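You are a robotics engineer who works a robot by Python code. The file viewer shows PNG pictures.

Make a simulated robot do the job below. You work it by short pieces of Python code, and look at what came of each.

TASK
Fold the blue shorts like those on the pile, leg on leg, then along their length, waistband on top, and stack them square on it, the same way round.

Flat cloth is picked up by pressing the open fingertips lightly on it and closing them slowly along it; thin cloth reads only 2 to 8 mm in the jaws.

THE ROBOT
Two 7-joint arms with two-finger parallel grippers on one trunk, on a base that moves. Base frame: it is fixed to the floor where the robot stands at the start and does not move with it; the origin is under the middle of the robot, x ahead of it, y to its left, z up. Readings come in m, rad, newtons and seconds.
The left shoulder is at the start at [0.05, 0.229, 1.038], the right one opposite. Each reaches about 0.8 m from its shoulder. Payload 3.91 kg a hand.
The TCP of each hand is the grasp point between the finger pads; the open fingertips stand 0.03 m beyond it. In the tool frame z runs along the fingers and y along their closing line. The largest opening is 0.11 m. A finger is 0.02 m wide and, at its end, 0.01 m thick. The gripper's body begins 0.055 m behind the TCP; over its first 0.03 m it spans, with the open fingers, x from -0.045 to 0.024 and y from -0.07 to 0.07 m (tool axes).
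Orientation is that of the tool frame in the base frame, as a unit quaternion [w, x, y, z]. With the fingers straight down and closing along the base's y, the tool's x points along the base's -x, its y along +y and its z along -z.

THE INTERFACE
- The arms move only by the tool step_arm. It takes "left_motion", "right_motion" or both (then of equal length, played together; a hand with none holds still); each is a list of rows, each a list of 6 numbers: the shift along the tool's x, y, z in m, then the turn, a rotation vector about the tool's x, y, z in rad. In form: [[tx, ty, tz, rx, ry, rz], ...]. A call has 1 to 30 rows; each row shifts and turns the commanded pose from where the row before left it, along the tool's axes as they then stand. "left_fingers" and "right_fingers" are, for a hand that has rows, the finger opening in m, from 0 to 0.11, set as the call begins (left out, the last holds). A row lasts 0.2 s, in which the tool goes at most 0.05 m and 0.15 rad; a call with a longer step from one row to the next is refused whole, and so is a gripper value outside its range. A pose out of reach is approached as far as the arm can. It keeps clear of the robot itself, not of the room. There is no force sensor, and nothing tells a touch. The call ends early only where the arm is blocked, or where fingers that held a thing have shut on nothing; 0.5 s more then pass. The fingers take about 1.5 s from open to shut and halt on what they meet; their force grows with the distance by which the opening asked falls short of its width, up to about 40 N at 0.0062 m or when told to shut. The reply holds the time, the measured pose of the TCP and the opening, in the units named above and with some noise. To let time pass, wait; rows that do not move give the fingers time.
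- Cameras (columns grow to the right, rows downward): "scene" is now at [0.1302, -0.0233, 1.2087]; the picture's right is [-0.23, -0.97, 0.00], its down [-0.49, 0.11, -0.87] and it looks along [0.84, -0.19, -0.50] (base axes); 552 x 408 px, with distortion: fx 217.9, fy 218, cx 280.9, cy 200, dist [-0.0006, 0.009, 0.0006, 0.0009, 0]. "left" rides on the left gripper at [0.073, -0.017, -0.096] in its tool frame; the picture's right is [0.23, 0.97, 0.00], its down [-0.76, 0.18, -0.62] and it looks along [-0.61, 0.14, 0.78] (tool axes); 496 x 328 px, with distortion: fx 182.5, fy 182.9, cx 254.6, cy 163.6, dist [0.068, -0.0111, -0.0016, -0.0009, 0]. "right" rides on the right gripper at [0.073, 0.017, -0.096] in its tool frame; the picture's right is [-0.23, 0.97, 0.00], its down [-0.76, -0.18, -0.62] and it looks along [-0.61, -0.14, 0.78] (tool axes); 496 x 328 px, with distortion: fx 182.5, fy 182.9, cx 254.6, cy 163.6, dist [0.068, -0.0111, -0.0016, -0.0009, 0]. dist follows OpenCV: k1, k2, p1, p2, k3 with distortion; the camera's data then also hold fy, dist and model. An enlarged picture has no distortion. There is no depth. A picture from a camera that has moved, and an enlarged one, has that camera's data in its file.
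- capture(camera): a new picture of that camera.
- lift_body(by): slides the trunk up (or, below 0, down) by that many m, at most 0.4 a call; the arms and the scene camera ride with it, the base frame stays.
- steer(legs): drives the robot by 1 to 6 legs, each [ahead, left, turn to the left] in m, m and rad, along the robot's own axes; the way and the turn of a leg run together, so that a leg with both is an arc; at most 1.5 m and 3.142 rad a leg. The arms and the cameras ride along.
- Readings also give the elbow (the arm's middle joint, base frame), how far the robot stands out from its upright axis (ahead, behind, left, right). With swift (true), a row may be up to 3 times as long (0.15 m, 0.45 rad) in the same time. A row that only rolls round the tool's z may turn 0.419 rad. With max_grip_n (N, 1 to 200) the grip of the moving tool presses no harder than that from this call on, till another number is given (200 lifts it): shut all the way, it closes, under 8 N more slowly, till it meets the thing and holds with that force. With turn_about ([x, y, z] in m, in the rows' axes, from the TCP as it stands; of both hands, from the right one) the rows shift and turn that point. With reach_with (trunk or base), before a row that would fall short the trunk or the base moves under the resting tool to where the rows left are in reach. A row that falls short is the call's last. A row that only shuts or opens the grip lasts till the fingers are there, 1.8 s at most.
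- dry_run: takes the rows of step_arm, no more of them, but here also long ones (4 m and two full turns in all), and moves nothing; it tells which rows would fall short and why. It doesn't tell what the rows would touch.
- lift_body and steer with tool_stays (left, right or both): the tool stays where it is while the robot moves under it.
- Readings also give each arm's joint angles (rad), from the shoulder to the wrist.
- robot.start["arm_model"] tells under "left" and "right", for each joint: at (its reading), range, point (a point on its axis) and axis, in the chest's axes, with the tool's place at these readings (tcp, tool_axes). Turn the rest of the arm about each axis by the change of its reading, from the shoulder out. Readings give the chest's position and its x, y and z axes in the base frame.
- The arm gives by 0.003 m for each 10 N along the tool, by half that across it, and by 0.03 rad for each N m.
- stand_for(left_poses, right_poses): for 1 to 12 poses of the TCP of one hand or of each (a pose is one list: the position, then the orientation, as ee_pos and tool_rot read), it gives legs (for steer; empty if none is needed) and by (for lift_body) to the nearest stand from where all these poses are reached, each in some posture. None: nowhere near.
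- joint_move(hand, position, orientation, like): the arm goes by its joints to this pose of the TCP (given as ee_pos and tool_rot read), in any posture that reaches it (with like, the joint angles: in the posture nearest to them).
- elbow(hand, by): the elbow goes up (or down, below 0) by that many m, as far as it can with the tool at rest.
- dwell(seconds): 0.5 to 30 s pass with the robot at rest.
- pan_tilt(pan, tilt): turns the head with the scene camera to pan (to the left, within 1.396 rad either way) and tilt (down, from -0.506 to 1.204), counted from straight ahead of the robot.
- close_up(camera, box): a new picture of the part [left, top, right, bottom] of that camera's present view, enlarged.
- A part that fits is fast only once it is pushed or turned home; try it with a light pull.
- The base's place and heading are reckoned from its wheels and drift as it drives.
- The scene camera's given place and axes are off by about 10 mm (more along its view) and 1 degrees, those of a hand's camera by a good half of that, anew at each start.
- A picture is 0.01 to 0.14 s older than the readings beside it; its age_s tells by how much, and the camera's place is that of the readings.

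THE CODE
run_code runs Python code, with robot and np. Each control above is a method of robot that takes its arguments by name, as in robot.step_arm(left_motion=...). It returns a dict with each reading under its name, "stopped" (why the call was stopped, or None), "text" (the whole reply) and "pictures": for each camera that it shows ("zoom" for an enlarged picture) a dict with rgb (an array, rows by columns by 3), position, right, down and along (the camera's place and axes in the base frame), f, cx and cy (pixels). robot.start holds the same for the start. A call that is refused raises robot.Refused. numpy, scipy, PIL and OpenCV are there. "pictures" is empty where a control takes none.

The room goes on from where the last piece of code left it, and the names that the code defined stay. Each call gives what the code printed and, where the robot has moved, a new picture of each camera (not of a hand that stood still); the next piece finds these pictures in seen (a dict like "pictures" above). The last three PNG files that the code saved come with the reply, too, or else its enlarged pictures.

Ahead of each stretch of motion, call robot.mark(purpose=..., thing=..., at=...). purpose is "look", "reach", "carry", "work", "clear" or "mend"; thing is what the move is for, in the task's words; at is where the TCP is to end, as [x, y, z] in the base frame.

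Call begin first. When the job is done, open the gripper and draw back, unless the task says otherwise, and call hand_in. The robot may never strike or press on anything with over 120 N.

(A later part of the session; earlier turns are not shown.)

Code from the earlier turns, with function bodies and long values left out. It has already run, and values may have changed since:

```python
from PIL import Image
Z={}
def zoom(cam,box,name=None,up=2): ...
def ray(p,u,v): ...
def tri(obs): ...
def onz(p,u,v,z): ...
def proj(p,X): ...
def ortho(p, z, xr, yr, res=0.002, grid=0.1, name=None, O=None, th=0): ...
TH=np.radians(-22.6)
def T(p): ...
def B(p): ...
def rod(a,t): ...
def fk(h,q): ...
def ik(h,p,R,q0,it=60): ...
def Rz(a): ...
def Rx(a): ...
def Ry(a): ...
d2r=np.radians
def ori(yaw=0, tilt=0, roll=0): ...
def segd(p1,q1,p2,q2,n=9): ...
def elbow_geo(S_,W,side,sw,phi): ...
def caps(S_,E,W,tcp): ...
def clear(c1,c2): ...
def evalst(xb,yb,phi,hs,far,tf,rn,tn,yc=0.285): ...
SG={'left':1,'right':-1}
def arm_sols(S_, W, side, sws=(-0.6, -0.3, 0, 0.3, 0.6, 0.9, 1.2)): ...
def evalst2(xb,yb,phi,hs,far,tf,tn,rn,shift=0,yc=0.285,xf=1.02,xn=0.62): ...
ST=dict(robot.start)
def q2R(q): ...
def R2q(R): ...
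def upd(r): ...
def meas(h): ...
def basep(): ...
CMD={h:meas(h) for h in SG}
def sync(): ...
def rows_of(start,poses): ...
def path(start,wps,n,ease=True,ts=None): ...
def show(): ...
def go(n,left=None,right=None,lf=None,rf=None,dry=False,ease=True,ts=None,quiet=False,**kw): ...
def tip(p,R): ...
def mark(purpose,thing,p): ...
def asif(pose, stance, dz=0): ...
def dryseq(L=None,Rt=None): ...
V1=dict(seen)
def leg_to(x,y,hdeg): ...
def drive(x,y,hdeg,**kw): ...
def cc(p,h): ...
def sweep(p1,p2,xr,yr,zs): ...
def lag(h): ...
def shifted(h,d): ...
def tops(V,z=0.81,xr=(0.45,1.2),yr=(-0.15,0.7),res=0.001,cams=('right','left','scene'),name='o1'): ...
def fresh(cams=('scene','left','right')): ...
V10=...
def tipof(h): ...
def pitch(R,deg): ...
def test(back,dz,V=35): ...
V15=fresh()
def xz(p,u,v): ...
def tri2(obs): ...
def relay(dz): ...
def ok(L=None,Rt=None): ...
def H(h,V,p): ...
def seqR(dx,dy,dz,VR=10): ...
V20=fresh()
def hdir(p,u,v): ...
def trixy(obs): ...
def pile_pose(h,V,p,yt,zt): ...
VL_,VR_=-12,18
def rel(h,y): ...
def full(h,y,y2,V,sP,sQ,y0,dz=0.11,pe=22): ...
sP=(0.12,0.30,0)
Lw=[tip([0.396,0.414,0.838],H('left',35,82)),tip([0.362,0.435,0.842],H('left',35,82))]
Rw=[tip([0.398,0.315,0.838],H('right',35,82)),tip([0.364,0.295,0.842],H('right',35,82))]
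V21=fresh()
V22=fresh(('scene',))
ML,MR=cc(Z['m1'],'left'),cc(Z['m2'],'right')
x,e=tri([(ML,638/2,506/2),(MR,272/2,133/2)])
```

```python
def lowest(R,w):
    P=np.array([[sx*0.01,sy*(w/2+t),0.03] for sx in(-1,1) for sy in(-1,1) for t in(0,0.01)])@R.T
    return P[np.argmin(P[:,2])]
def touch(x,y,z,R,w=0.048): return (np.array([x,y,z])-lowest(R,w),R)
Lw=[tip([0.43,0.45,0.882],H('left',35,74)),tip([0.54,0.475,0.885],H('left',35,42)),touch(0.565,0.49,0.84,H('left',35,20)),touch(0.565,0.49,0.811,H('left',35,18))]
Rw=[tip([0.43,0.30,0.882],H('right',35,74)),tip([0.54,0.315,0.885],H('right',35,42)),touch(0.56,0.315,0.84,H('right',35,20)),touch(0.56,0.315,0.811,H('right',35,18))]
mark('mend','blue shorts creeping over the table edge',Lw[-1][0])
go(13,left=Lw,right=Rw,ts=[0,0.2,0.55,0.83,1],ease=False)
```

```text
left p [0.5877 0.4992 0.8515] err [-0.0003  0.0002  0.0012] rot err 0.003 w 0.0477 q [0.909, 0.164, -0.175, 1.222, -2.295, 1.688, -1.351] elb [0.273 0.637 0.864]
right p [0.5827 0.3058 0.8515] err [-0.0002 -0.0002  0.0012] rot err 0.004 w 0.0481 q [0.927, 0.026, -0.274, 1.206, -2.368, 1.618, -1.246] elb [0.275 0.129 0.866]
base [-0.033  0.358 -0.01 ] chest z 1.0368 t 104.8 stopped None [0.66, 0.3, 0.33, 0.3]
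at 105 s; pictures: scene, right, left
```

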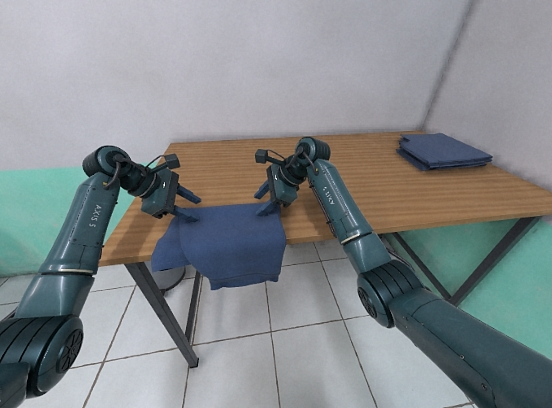

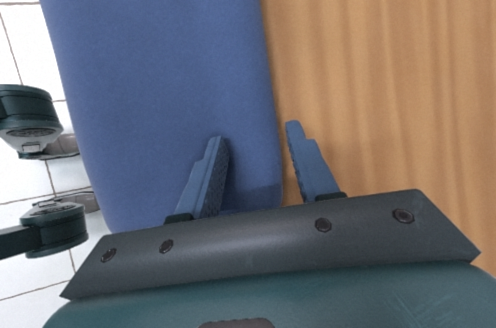

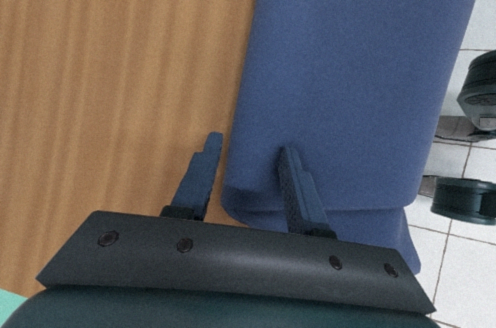

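```python
V23=fresh();tops(V23,z=0.82,xr=(0.35,0.85),yr=(0.15,0.7));a=zoom('scene',[120,185,330,320],'m3');a=zoom('left',[190,110,440,300],'m1')
```

```text
at 105 s; pictures: o1.png, m3.png, m1.png
```

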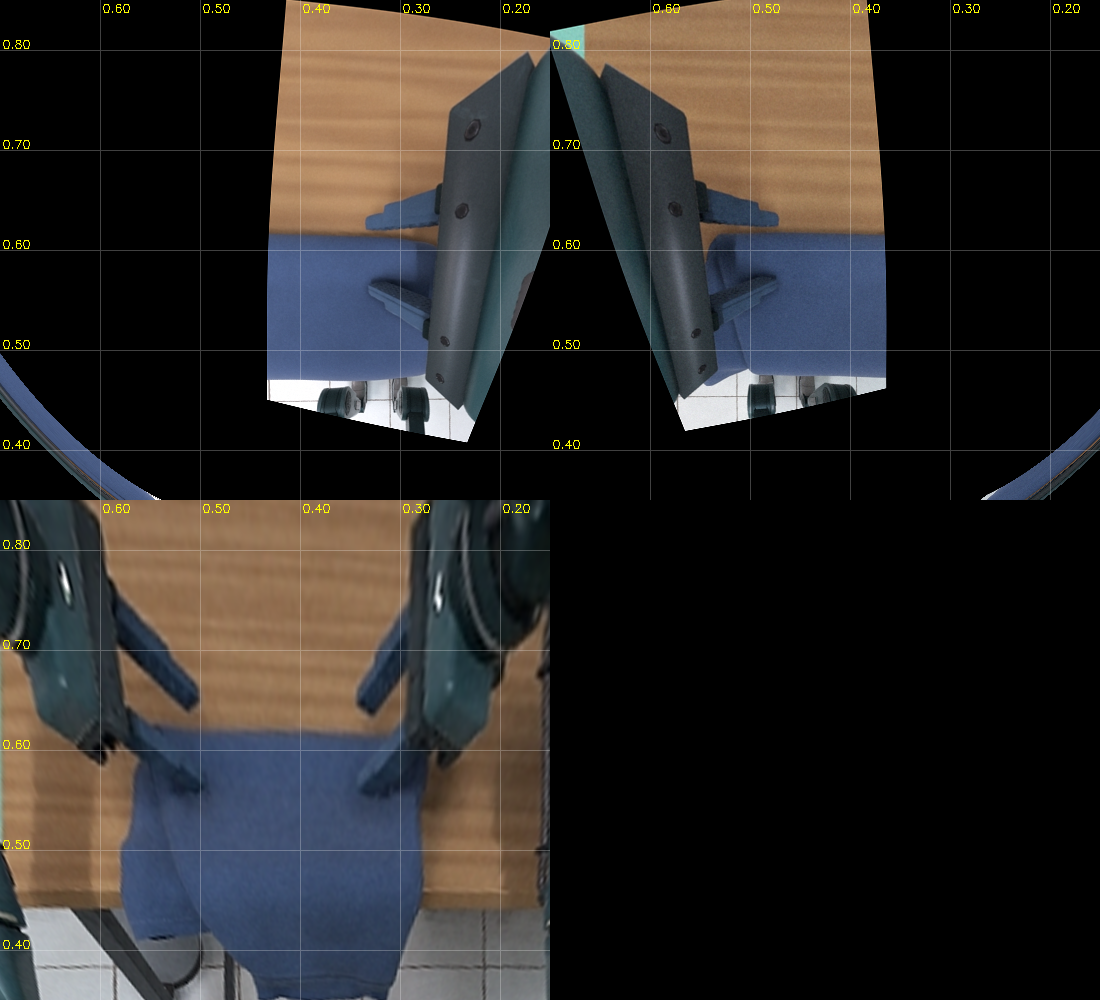

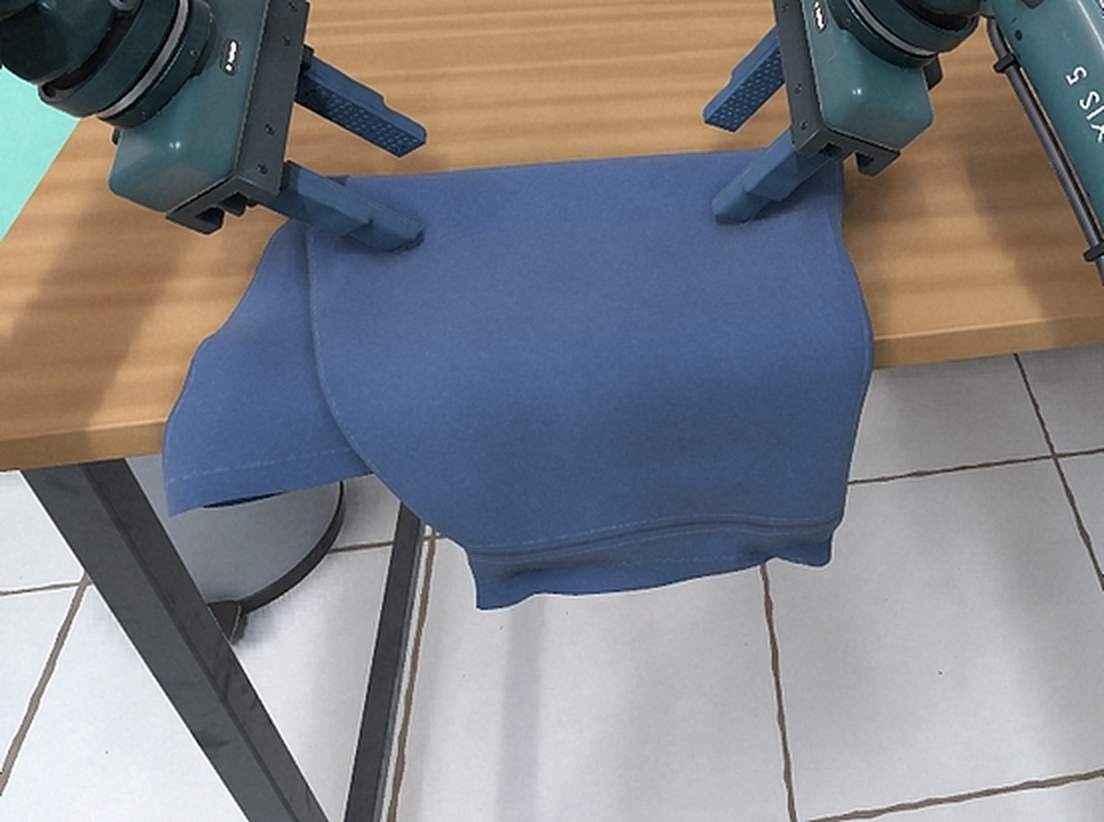

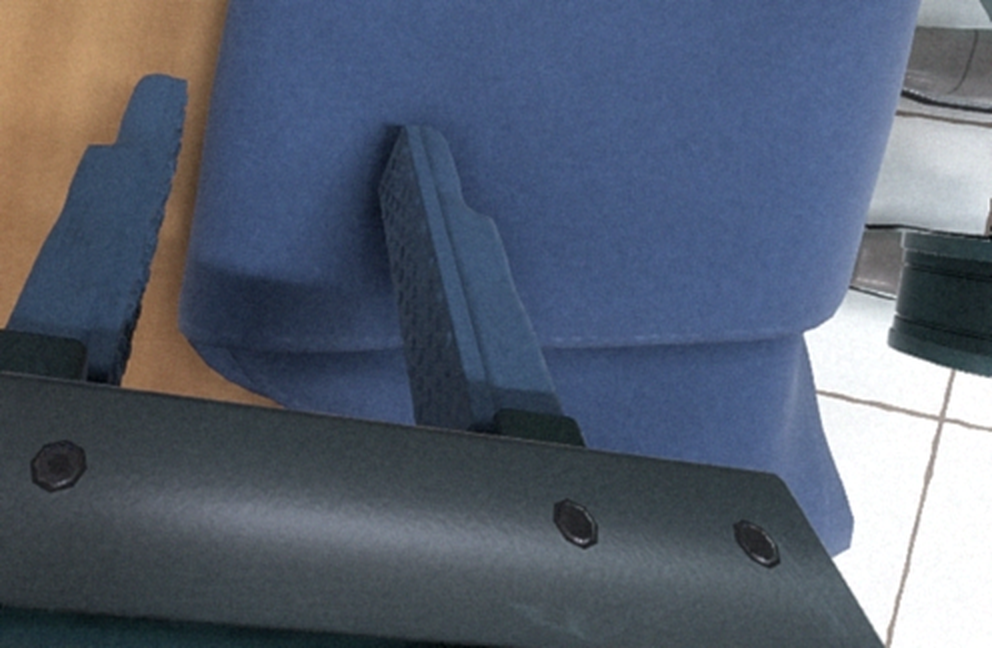

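```python
mark('mend','blue shorts creeping over the table edge',CMD['left'][0])
keep=dict(CMD)
r=upd(robot.lift_body(by=0.11,tool_stays='both'));print(r['stopped']);show()
```

```text
None
left p [0.5879 0.4989 0.8509] err [-0.0001 -0.0001  0.0006] rot err 0.003 w 0.0475 q [0.768, 0.154, -0.188, 1.091, -2.316, 1.471, -1.517] elb [0.247 0.633 0.94 ]
right p [0.5829 0.3057 0.8506] err [-0.0001 -0.0003  0.0003] rot err 0.002 w 0.0481 q [0.782, 0.021, -0.284, 1.075, -2.391, 1.398, -1.407] elb [0.248 0.131 0.941]
base [-0.033  0.358 -0.01 ] chest z 1.1476 t 106.9 stopped None [0.66, 0.3, 0.33, 0.3]
at 107 s; pictures: scene
```

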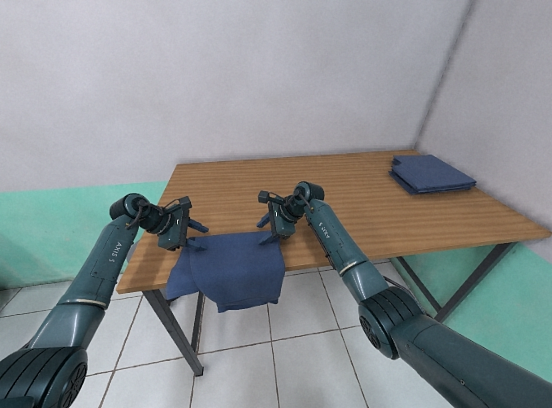

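```python
sync()
mark('mend','slide the blue shorts back onto the table',CMD['left'][0]+[0.17,0,0])
go(1,left=[shifted('left',[0,0,-0.0035])],right=[shifted('right',[0,0,-0.0035])],quiet=True);print(lag('left'),lag('right'))
if min(lag('left'),lag('right'))>0.001:
    b=basep();r=drive(b[0]+0.17,b[1],np.degrees(b[2]))
    V24=fresh();tops(V24,z=0.818,xr=(0.40,0.9),yr=(0.15,0.7));a=zoom('scene',[90,200,330,380],'m3')
```

```text
0.0022999999999999687 0.0021999999999999797
left p [0.7587 0.4984 0.8495] err [0. 0. 0.] rot err 0.000 w 0.0473 q [0.766, 0.154, -0.188, 1.086, -2.313, 1.466, -1.52] elb [0.416 0.634 0.94 ]
right p [0.7533 0.3056 0.8495] err [0. 0. 0.] rot err 0.000 w 0.0479 q [0.782, 0.023, -0.286, 1.072, -2.388, 1.395, -1.408] elb [0.418 0.131 0.941]
base [ 0.137  0.365 -0.004] chest z 1.1474 t 108.8 stopped None [0.66, 0.3, 0.33, 0.3]
at 109 s; pictures: scene, right, left, o1.png, m3.png
```

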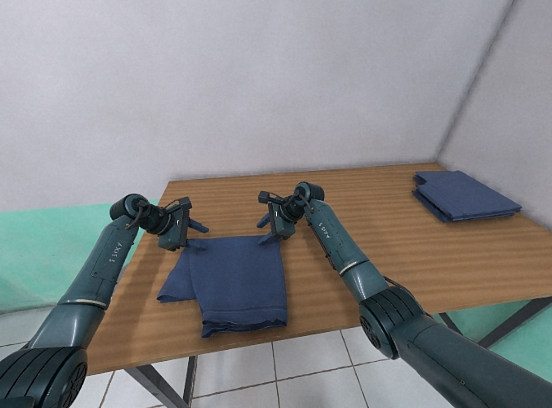

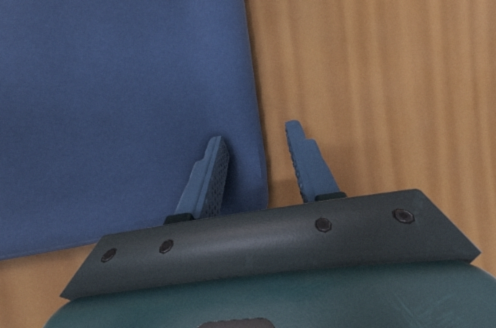

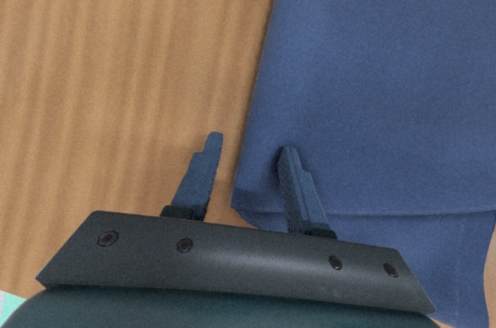

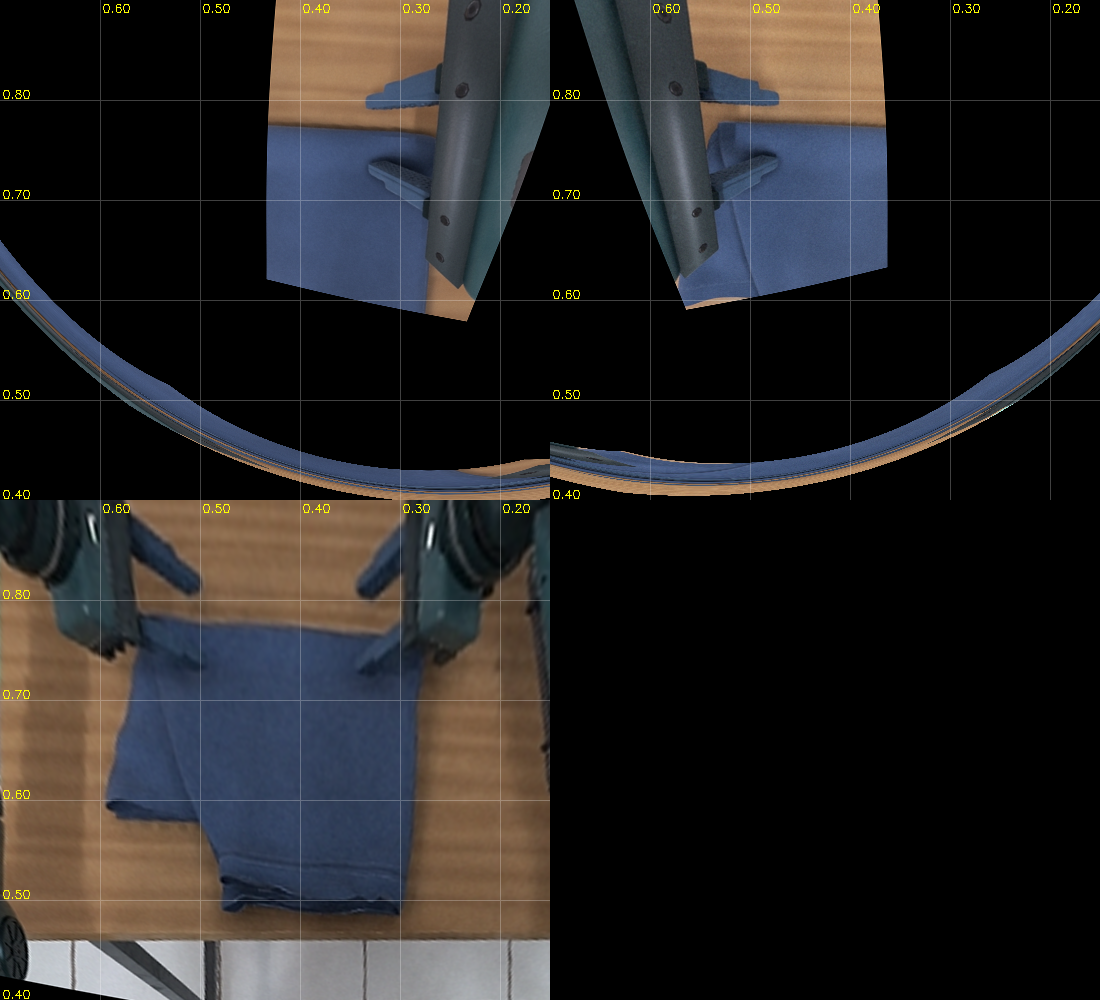

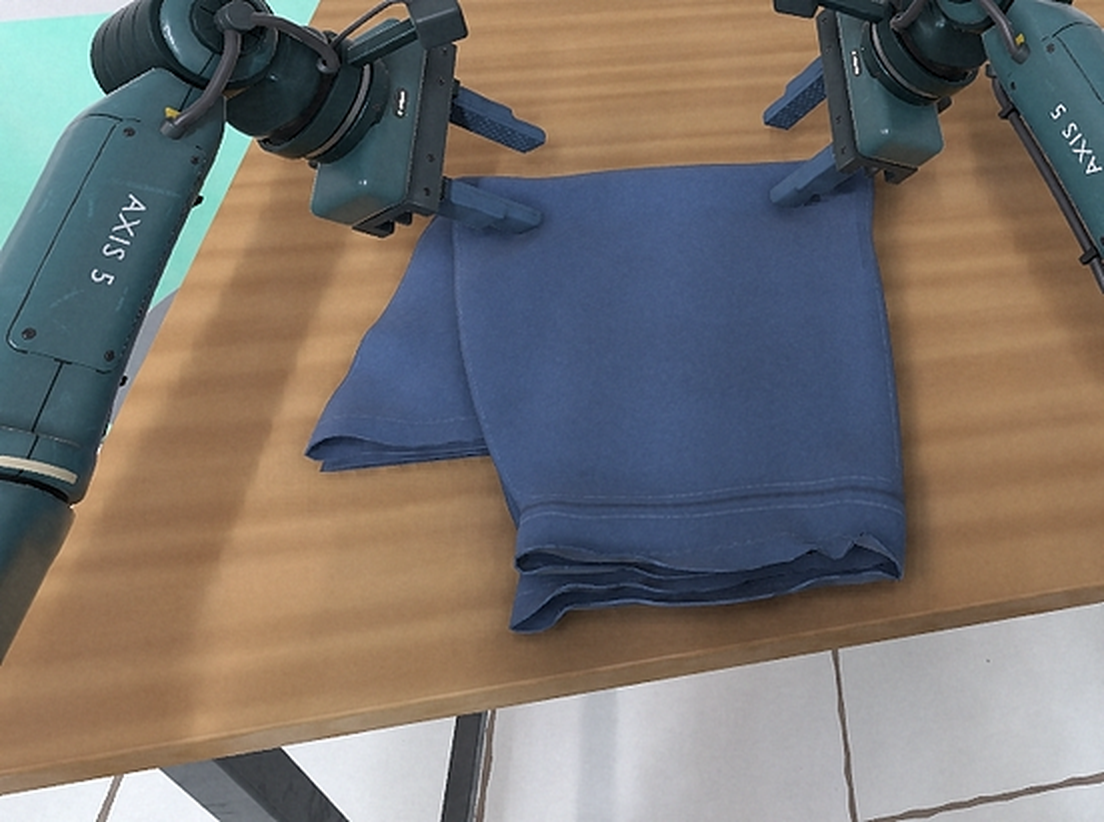

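```python
mark('reach','fold of the blue shorts',[0.765,0.50,0.84])
r=drive(0.24,0.31,0,tool_stays='both')
V25=fresh()
def edge_x(p,h,ys,z=0.818):
    o=ortho(cc(p,h),z,(0.70,0.85),(0.2,0.6),0.0005,0,th=TH).astype(float);bl=(o[...,2]>o[...,0]+8)
    out=[]
    for y in ys:
        col=bl[:,int((0.6-y)/0.0005)];idx=np.where(~col)[0];idx=idx[idx<280]
        out.append(round(0.85-0.0005*(idx.max()+1),4) if len(idx) else None)
    return out
print('left',edge_x(V25['left'],'left',(0.40,0.44,0.46,0.49,0.51)),'right',edge_x(V25['right'],'right',(0.29,0.31,0.35,0.40)))
tops(V25,z=0.818,xr=(0.6,0.9),yr=(0.2,0.6),res=0.0007,cams=('left','right'))
```

```text
left p [0.7578 0.4983 0.8495] err [0. 0. 0.] rot err 0.000 w 0.0475 q [0.429, 0.314, -0.084, 1.611, -2.21, 1.621, -1.419] elb [0.431 0.63  0.887]
right p [0.752  0.305  0.8496] err [0. 0. 0.] rot err 0.000 w 0.0481 q [0.492, 0.01, -0.393, 1.581, -2.498, 1.492, -1.152] elb [0.451 0.082 0.882]
base [ 0.237  0.307 -0.009] chest z 1.1468 t 111.8 stopped None [0.56, 0.3, 0.38, 0.3]
left [np.float64(0.774), np.float64(0.7755), np.float64(0.7765), np.float64(0.776), np.float64(0.777)] right [np.float64(0.766), np.float64(0.7675), np.float64(0.7695), np.float64(0.772)]
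at 112 s; pictures: scene, o1.png
```

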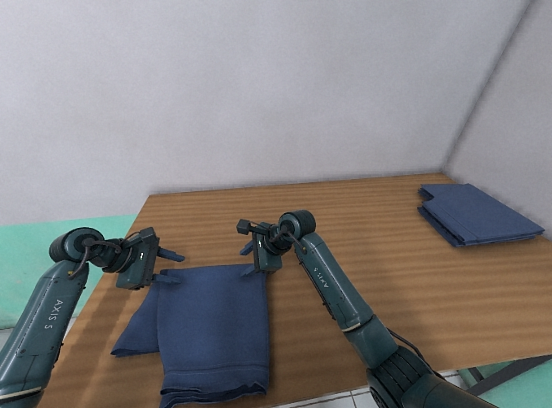

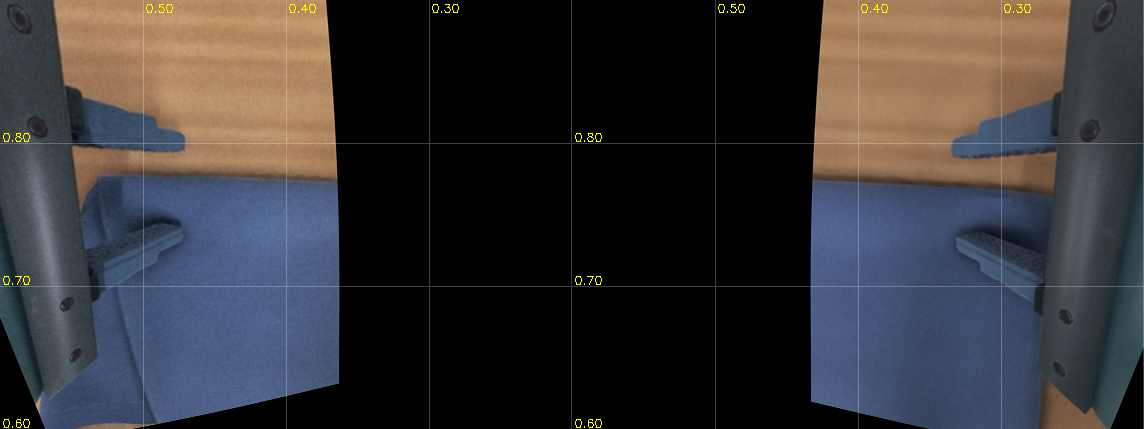

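```python
mark('reach','fold of the blue shorts',CMD['left'][0])
for h in('right','left'):
    r=upd(robot.elbow(hand=h,by=0.2));print(r['stopped'])
sync();show()
SK=-3.0
def PO(h,V,p): return Rz(d2r(SK))@H(h,V,p)
OLf,ORf=PO('left',VL_,-5),PO('right',VR_,-5)
def at_c(x,y,z,R):
    # x,y of the middle between the fingertips; z of the lowest corner
    p,_=tip([x,y,0],R);p[2]=z-lowest(R,0.048)[2];return p,R
Lw=[at_c(0.765,0.495,0.832,PO('left',22,12)),at_c(0.763,0.50,0.834,PO('left',-2,-1)),at_c(0.761,0.50,0.822,OLf)]
Rw=[at_c(0.757,0.315,0.832,PO('right',30,12)),at_c(0.753,0.31,0.834,PO('right',22,-1)),at_c(0.751,0.309,0.822,ORf)]
ts=[0,0.3,0.75,1]
r=go(10,left=Lw,right=Rw,ts=ts,dry=True)
```

```text
None
None
left p [0.7584 0.4989 0.8512] err [0. 0. 0.] rot err 0.000 w 0.0475 q [1.237, 0.953, -1.581, 1.609, -1.332, 0.721, -1.23] elb [0.476 0.777 1.083]
right p [0.7524 0.3047 0.8505] err [0. 0. 0.] rot err 0.000 w 0.0481 q [1.335, 0.506, -1.723, 1.583, -1.751, 0.634, -0.574] elb [ 0.561 -0.056  1.079]
base [ 0.237  0.307 -0.009] chest z 1.1474 t 116.5 stopped None [0.56, 0.3, 0.53, 0.43]
left max step 0.008 0.131
right max step 0.007 0.073
every row is in reach
at 116 s; pictures: scene
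```

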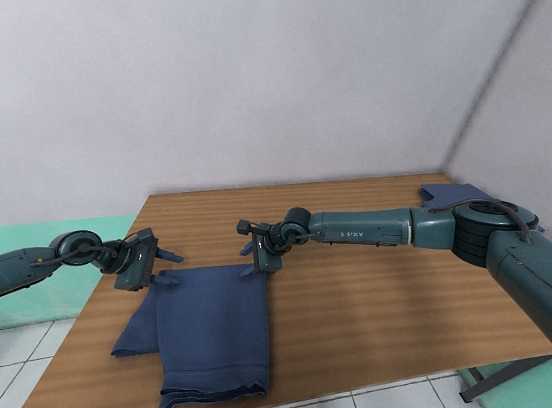

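```python
Lw.append(at_c(0.761,0.50,0.806,OLf));Rw.append(at_c(0.751,0.309,0.806,ORf))
ts=[0,0.24,0.62,0.8,1]
r=go(13,left=Lw,right=Rw,ts=ts,dry=True)
if 'every row' in r['text']:
    mark('reach','fold of the blue shorts',Lw[-1][0])
    go(13,left=Lw,right=Rw,ts=ts)
    a=zoom('left',[150,70,350,230],'m1');b=zoom('right',[150,70,350,230],'m2');c=zoom('scene',[100,220,300,408],'m3')
```

```text
left max step 0.007 0.12
right max step 0.007 0.067
every row is in reach
left p [0.7636 0.4924 0.8409] err [ 0.0004 -0.0013  0.0006] rot err 0.010 w 0.0479 q [1.51, 0.447, -1.878, 1.295, -1.618, 1.452, -0.764] elb [0.578 0.652 1.124]
right p [0.7531 0.2995 0.8412] err [ 0.0001 -0.0001  0.0007] rot err 0.012 w 0.0482 q [1.395, 0.279, -1.71, 1.229, -1.398, 1.126, -0.635] elb [0.586 0.01  1.091]
base [ 0.237  0.307 -0.009] chest z 1.1475 t 119.4 stopped None [0.59, 0.3, 0.42, 0.36]
at 119 s; pictures: scene, right, left, m1.png, m2.png, m3.png
```

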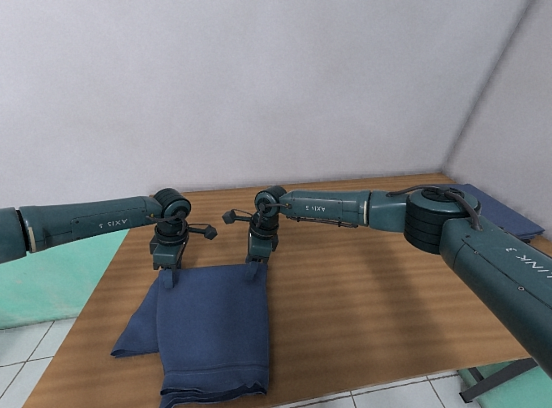

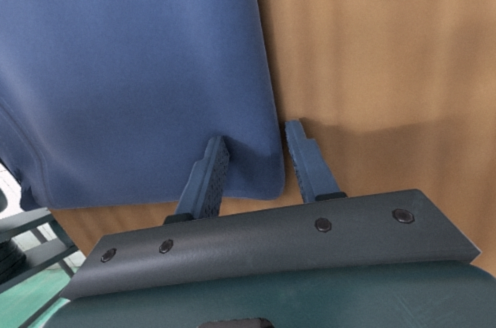

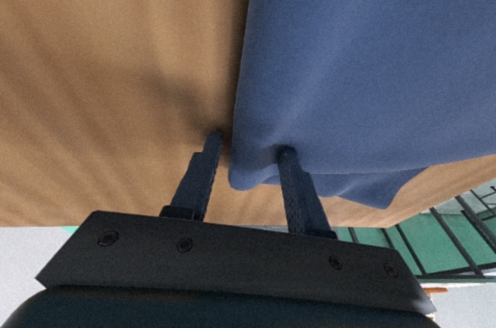

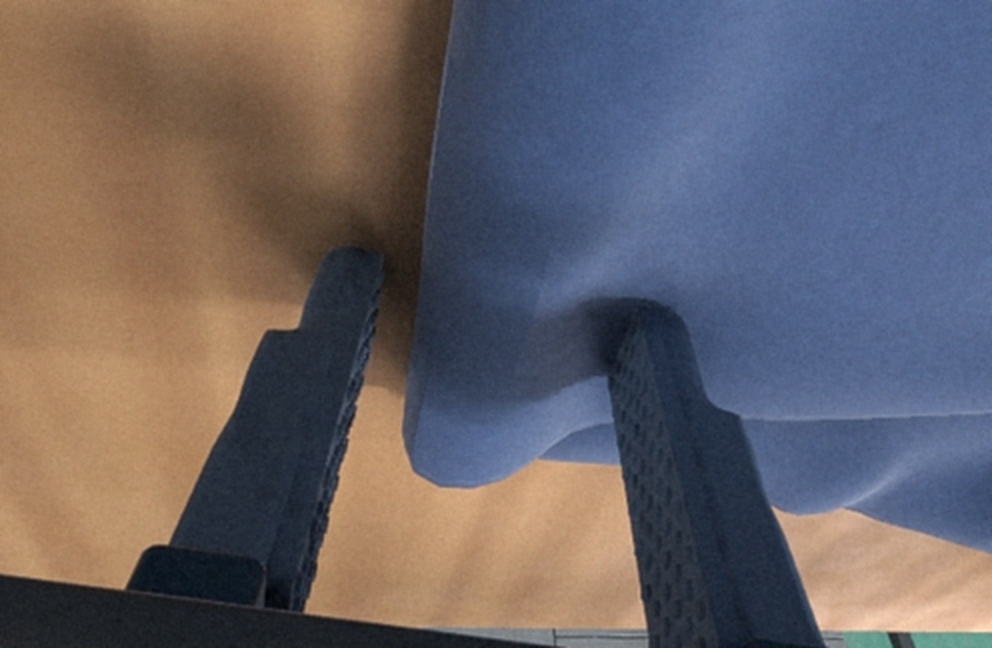

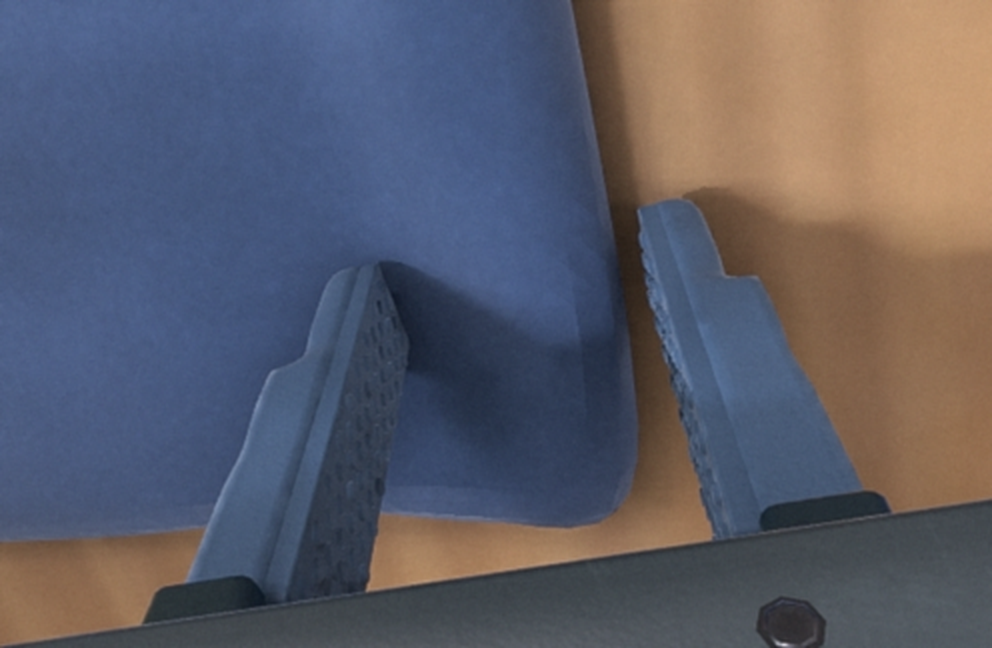

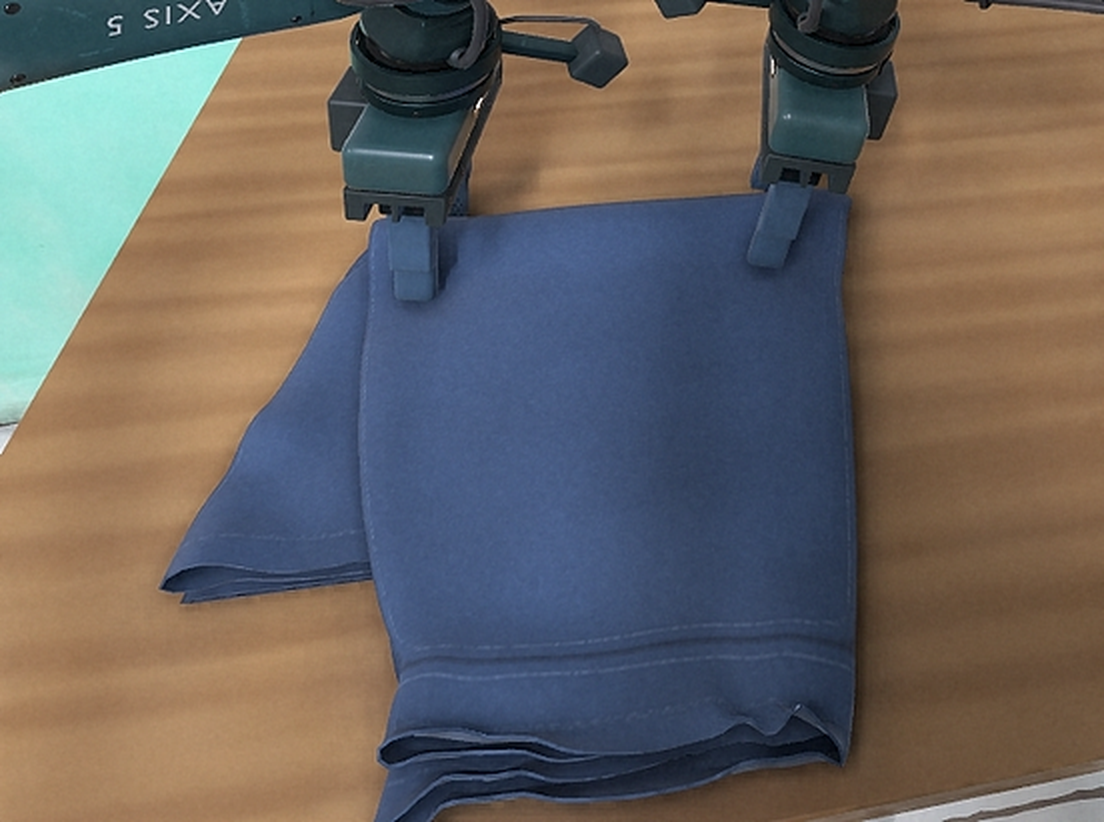

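```python
mark('work','pinch the fold of the blue shorts',CMD['left'][0]+[-0.015,0,0])
for i,w in enumerate((0.036,0.024,0.0)):
    dz=-0.002 if i==0 else 0
    go(2,left=[shifted('left',[-0.005,0,dz])],right=[shifted('right',[-0.005,0,dz])],lf=w,rf=w,quiet=True,ease=False)
    print(w,{h:(ST[h+'_gripper_width'],(meas(h)[0]-CMD[h][0]).round(4).tolist()) for h in SG},ST['t'])
show()
a=zoom('left',[150,70,350,230],'m1');b=zoom('right',[150,70,350,230],'m2');c=zoom('scene',[100,220,300,408],'m3')
```

```text
0.036 {'left': (0.0362, [0.0009, -0.0013, 0.0031]), 'right': (0.0347, [0.0006, 0.0005, 0.0025])} 120.0
0.024 {'left': (0.0241, [0.0009, -0.0013, 0.0038]), 'right': (0.0239, [0.001, 0.0005, 0.0034])} 120.7
0.0 {'left': (0.0115, [0.0017, -0.002, 0.0044]), 'right': (0.0104, [0.0013, 0.0003, 0.0045])} 121.9
left p [0.7499 0.4917 0.8427] err [ 0.0017 -0.002   0.0044] rot err 0.011 w 0.0115 q [1.518, 0.482, -1.881, 1.384, -1.634, 1.445, -0.709] elb [0.574 0.662 1.126]
right p [0.7393 0.2999 0.843 ] err [0.0013 0.0003 0.0045] rot err 0.008 w 0.0104 q [1.401, 0.311, -1.719, 1.312, -1.422, 1.107, -0.576] elb [0.584 0.002 1.093]
base [ 0.237  0.307 -0.009] chest z 1.1473 t 121.9 stopped None [0.57, 0.3, 0.43, 0.37]
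at 122 s; pictures: scene, right, left, m1.png, m2.png, m3.png
```

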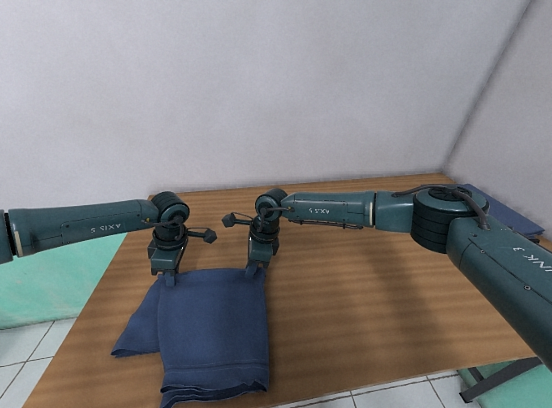

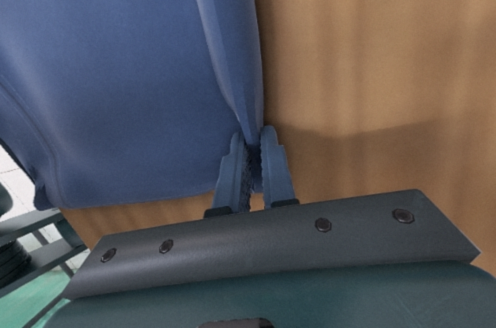

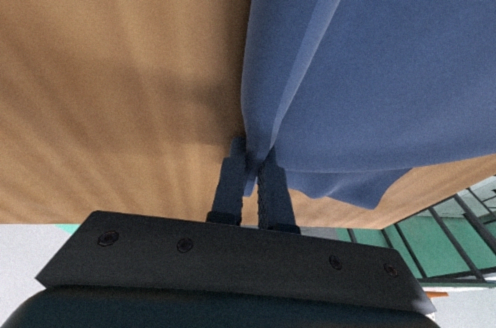

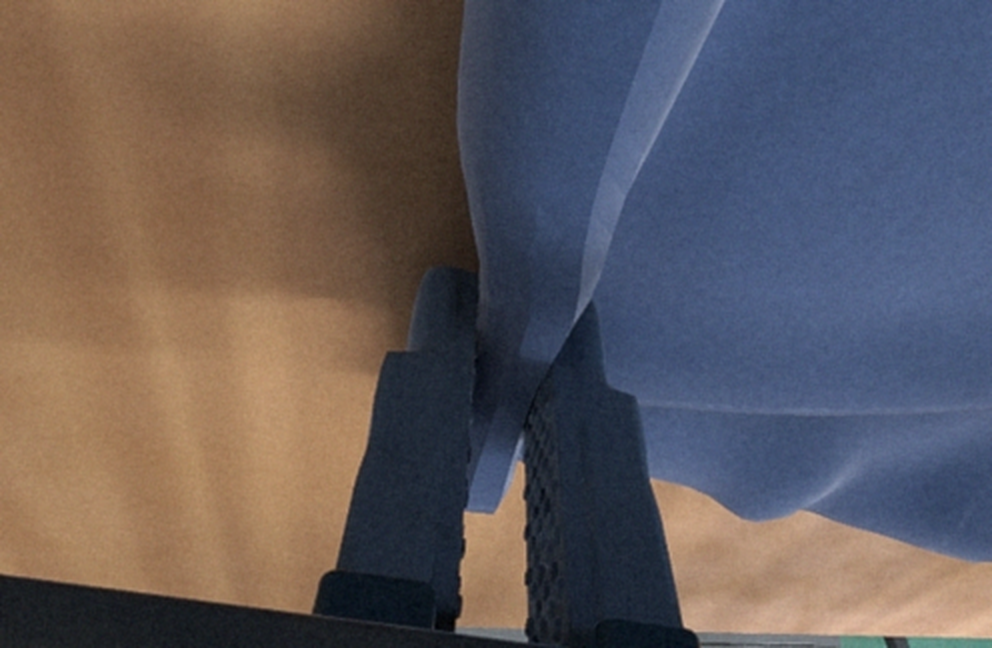

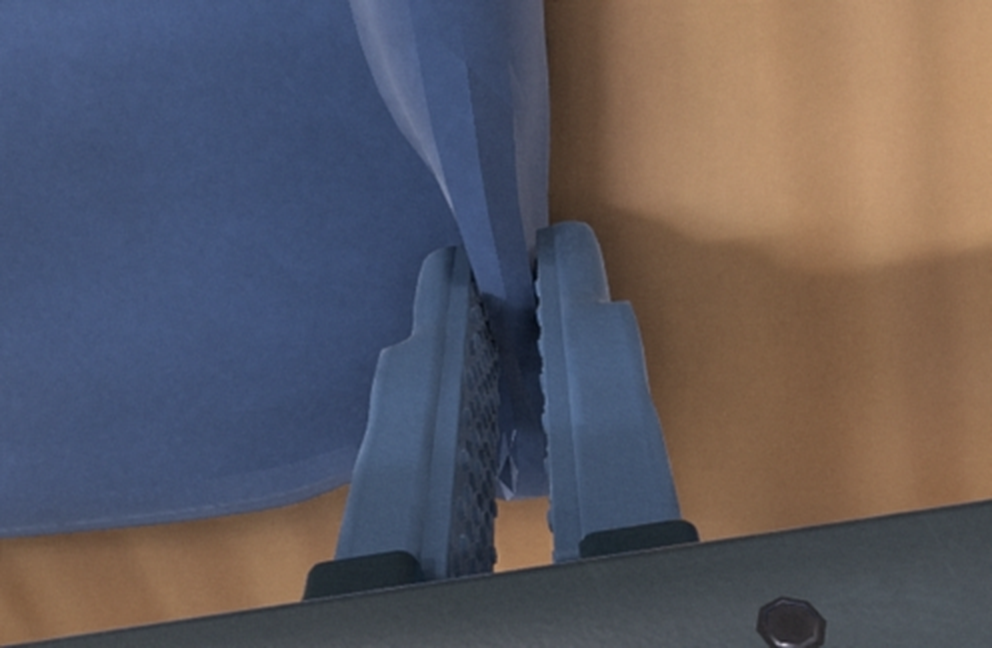

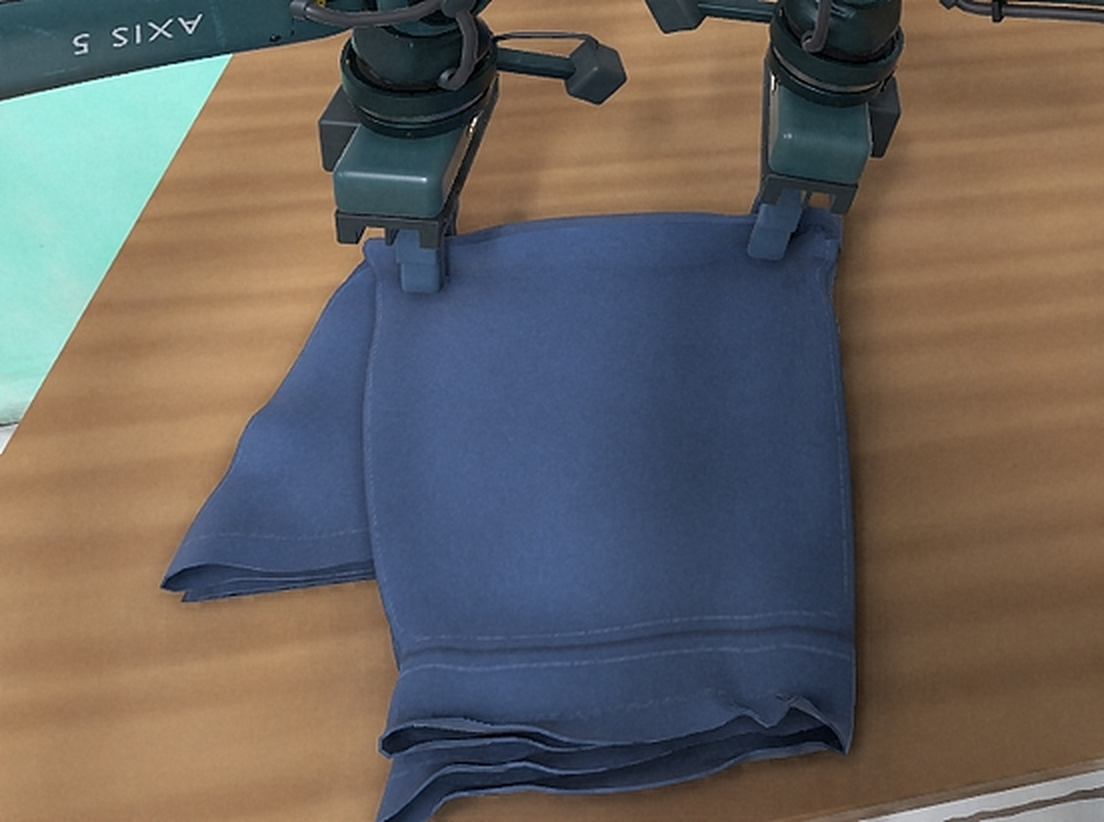

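```python
G0={h:(meas(h)[0]+0.03*meas(h)[1][:,2]) for h in SG};print(G0)
SEP=np.linalg.norm((G0['left']-G0['right'])[:2]);print(SEP,np.degrees(np.arctan2(*(G0['left']-G0['right'])[:2])))
def pk(h,cx,cy,z,rot,p):
    # the packet's grip line: middle (cx,cy), tip height z, turned by rot (0: as first folded), fingers pitched by p
    Rr_=Rz(d2r(rot));V=VL_ if h=='left' else VR_
    return tip(np.array([cx,cy,z])+Rr_@[0,SG[h]*SEP/2,0],Rr_@H(h,V,p))
CX=0.735+0.04+SEP/2
def lay(h,sQ,y0,p0):
    w=[pk(h,0.735,0.40,1.10,-3,3)]
    w+=[asif(pk(h,CX,y,z,-90,p),sQ) for y,z,p in((y0,1.11,p0),(-0.36,1.0,0.5*p0+3),(-0.45,0.915,12),(-0.525,0.868,20),(-0.55,0.868,22),(-0.50,0.96,22))]
    return w
for sQ in((0.30,-0.13,-55),(0.30,-0.17,-50),(0.32,-0.14,-50),(0.33,-0.16,-45),(0.30,-0.10,-60)):
  for y0,p0 in((-0.26,-8),(-0.28,0)):
    print(sQ,y0,p0,ok(lay('left',sQ,y0,p0),lay('right',sQ,y0,p0)))
```

```text
{'left': array([0.74802352, 0.49808913, 0.81346123]), 'right': array([0.73719227, 0.30951962, 0.81464789])}
0.1888803251151691 3.2874038352780173
(0.3, -0.13, -55) -0.26 -8 right hand would fall short: row 2, 3 (row 2: joint 2 at its end (1 is at the shoulder); short by 0.044 m and 0.087 rad; the last pose is in reach with the trunk moved by
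(0.3, -0.13, -55) -0.28 0 right hand would fall short: row 2, 3 (row 2: joint 2 at its end (1 is at the shoulder); short by 0.046 m and 0.087 rad; the last pose is in reach with the trunk moved by
(0.3, -0.17, -50) -0.26 -8 right hand would fall short: row 2, 3 (row 2: joint 2 at its end (1 is at the shoulder); short by 0.035 m and 0.07 rad; the last pose is in reach with the trunk moved by 
(0.3, -0.17, -50) -0.28 0 right hand would fall short: row 2, 3 (row 2: the arm would meet the robot's body; short by 0.039 m and 0.087 rad; the last pose is in reach with the trunk moved by -0.1 
(0.32, -0.14, -50) -0.26 -8 ok
(0.32, -0.14, -50) -0.28 0 ok
(0.33, -0.16, -45) -0.26 -8 ok
(0.33, -0.16, -45) -0.28 0 ok
(0.3, -0.1, -60) -0.26 -8 right hand would fall short: row 2, 3, 4, 5, 6, 7 (row 2: joint 2 at its end (1 is at the shoulder); short by 0.064 m and 0.087 rad; no clear posture reaches the last pos
(0.3, -0.1, -60) -0.28 0 right hand would fall short: row 2, 3, 4, 5, 6, 7 (row 2: joint 2 at its end (1 is at the shoulder); short by 0.063 m and 0.087 rad; no clear posture reaches the last pos
at 122 s; pictures: scene
```

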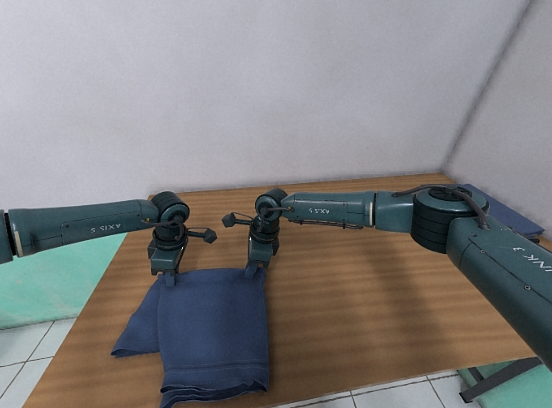

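```python
ims=[]
for V,h,bp in((V1,'left',(0.001,-0.003,0.392)),(V10,'left',(0.284,0.248,0.52)),(V15,'left',(0.05,0.363,-0.007)),(V15,'right',(0.05,0.363,-0.007))):
    ims.append(np.vstack([ortho(cc(V[h],h),z,(-0.3,0.2),(-0.3,0.3),0.0014,th=bp[2]+TH,O=B(bp[:2])) for z in(0.64,0.69,0.74)]))
Image.fromarray(np.hstack(ims)).save('o1.png')
```

```text
at 122 s; pictures: o1.png
```

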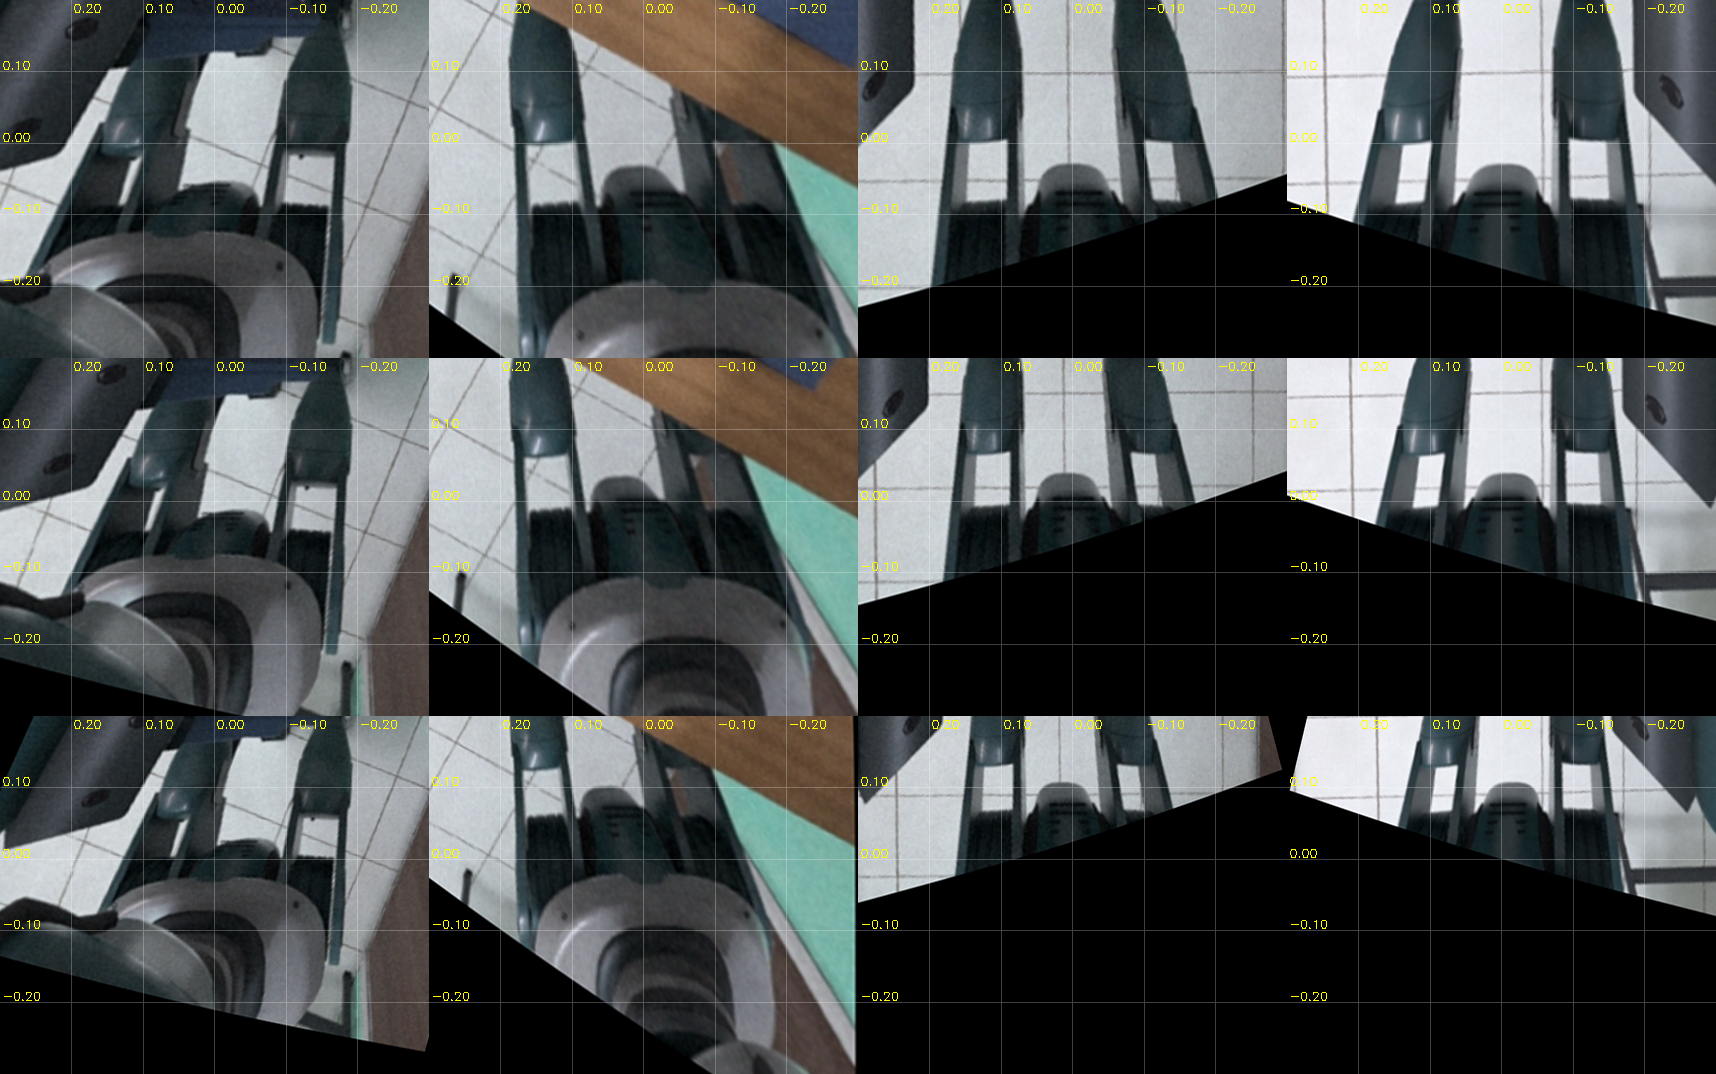

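```python
mark('carry','folded blue shorts',[0.735,0.40,1.13])
go(7,left=[pk('left',0.735,0.404,0.905,-3.3,-3)],right=[pk('right',0.735,0.404,0.906,-3.3,-3)])
a=zoom('left',[130,40,400,240],'m1');b=zoom('right',[100,40,370,240],'m2');c=zoom('scene',[90,180,310,408],'m3')
```

```text
left p [0.7411 0.4908 0.9324] err [-0.0005 -0.0012 -0.0019] rot err 0.010 w 0.0108 q [1.7, 0.546, -1.848, 1.534, -1.546, 1.569, -0.667] elb [0.564 0.68  1.176]
right p [0.7306 0.3005 0.9332] err [ 0.0001  0.0001 -0.0013] rot err 0.009 w 0.0083 q [1.578, 0.365, -1.684, 1.471, -1.367, 1.203, -0.457] elb [ 0.585 -0.016  1.146]
base [ 0.237  0.307 -0.009] chest z 1.1466 t 123.8 stopped None [0.56, 0.3, 0.44, 0.38]
at 124 s; pictures: scene, right, left, m1.png, m2.png, m3.png
```

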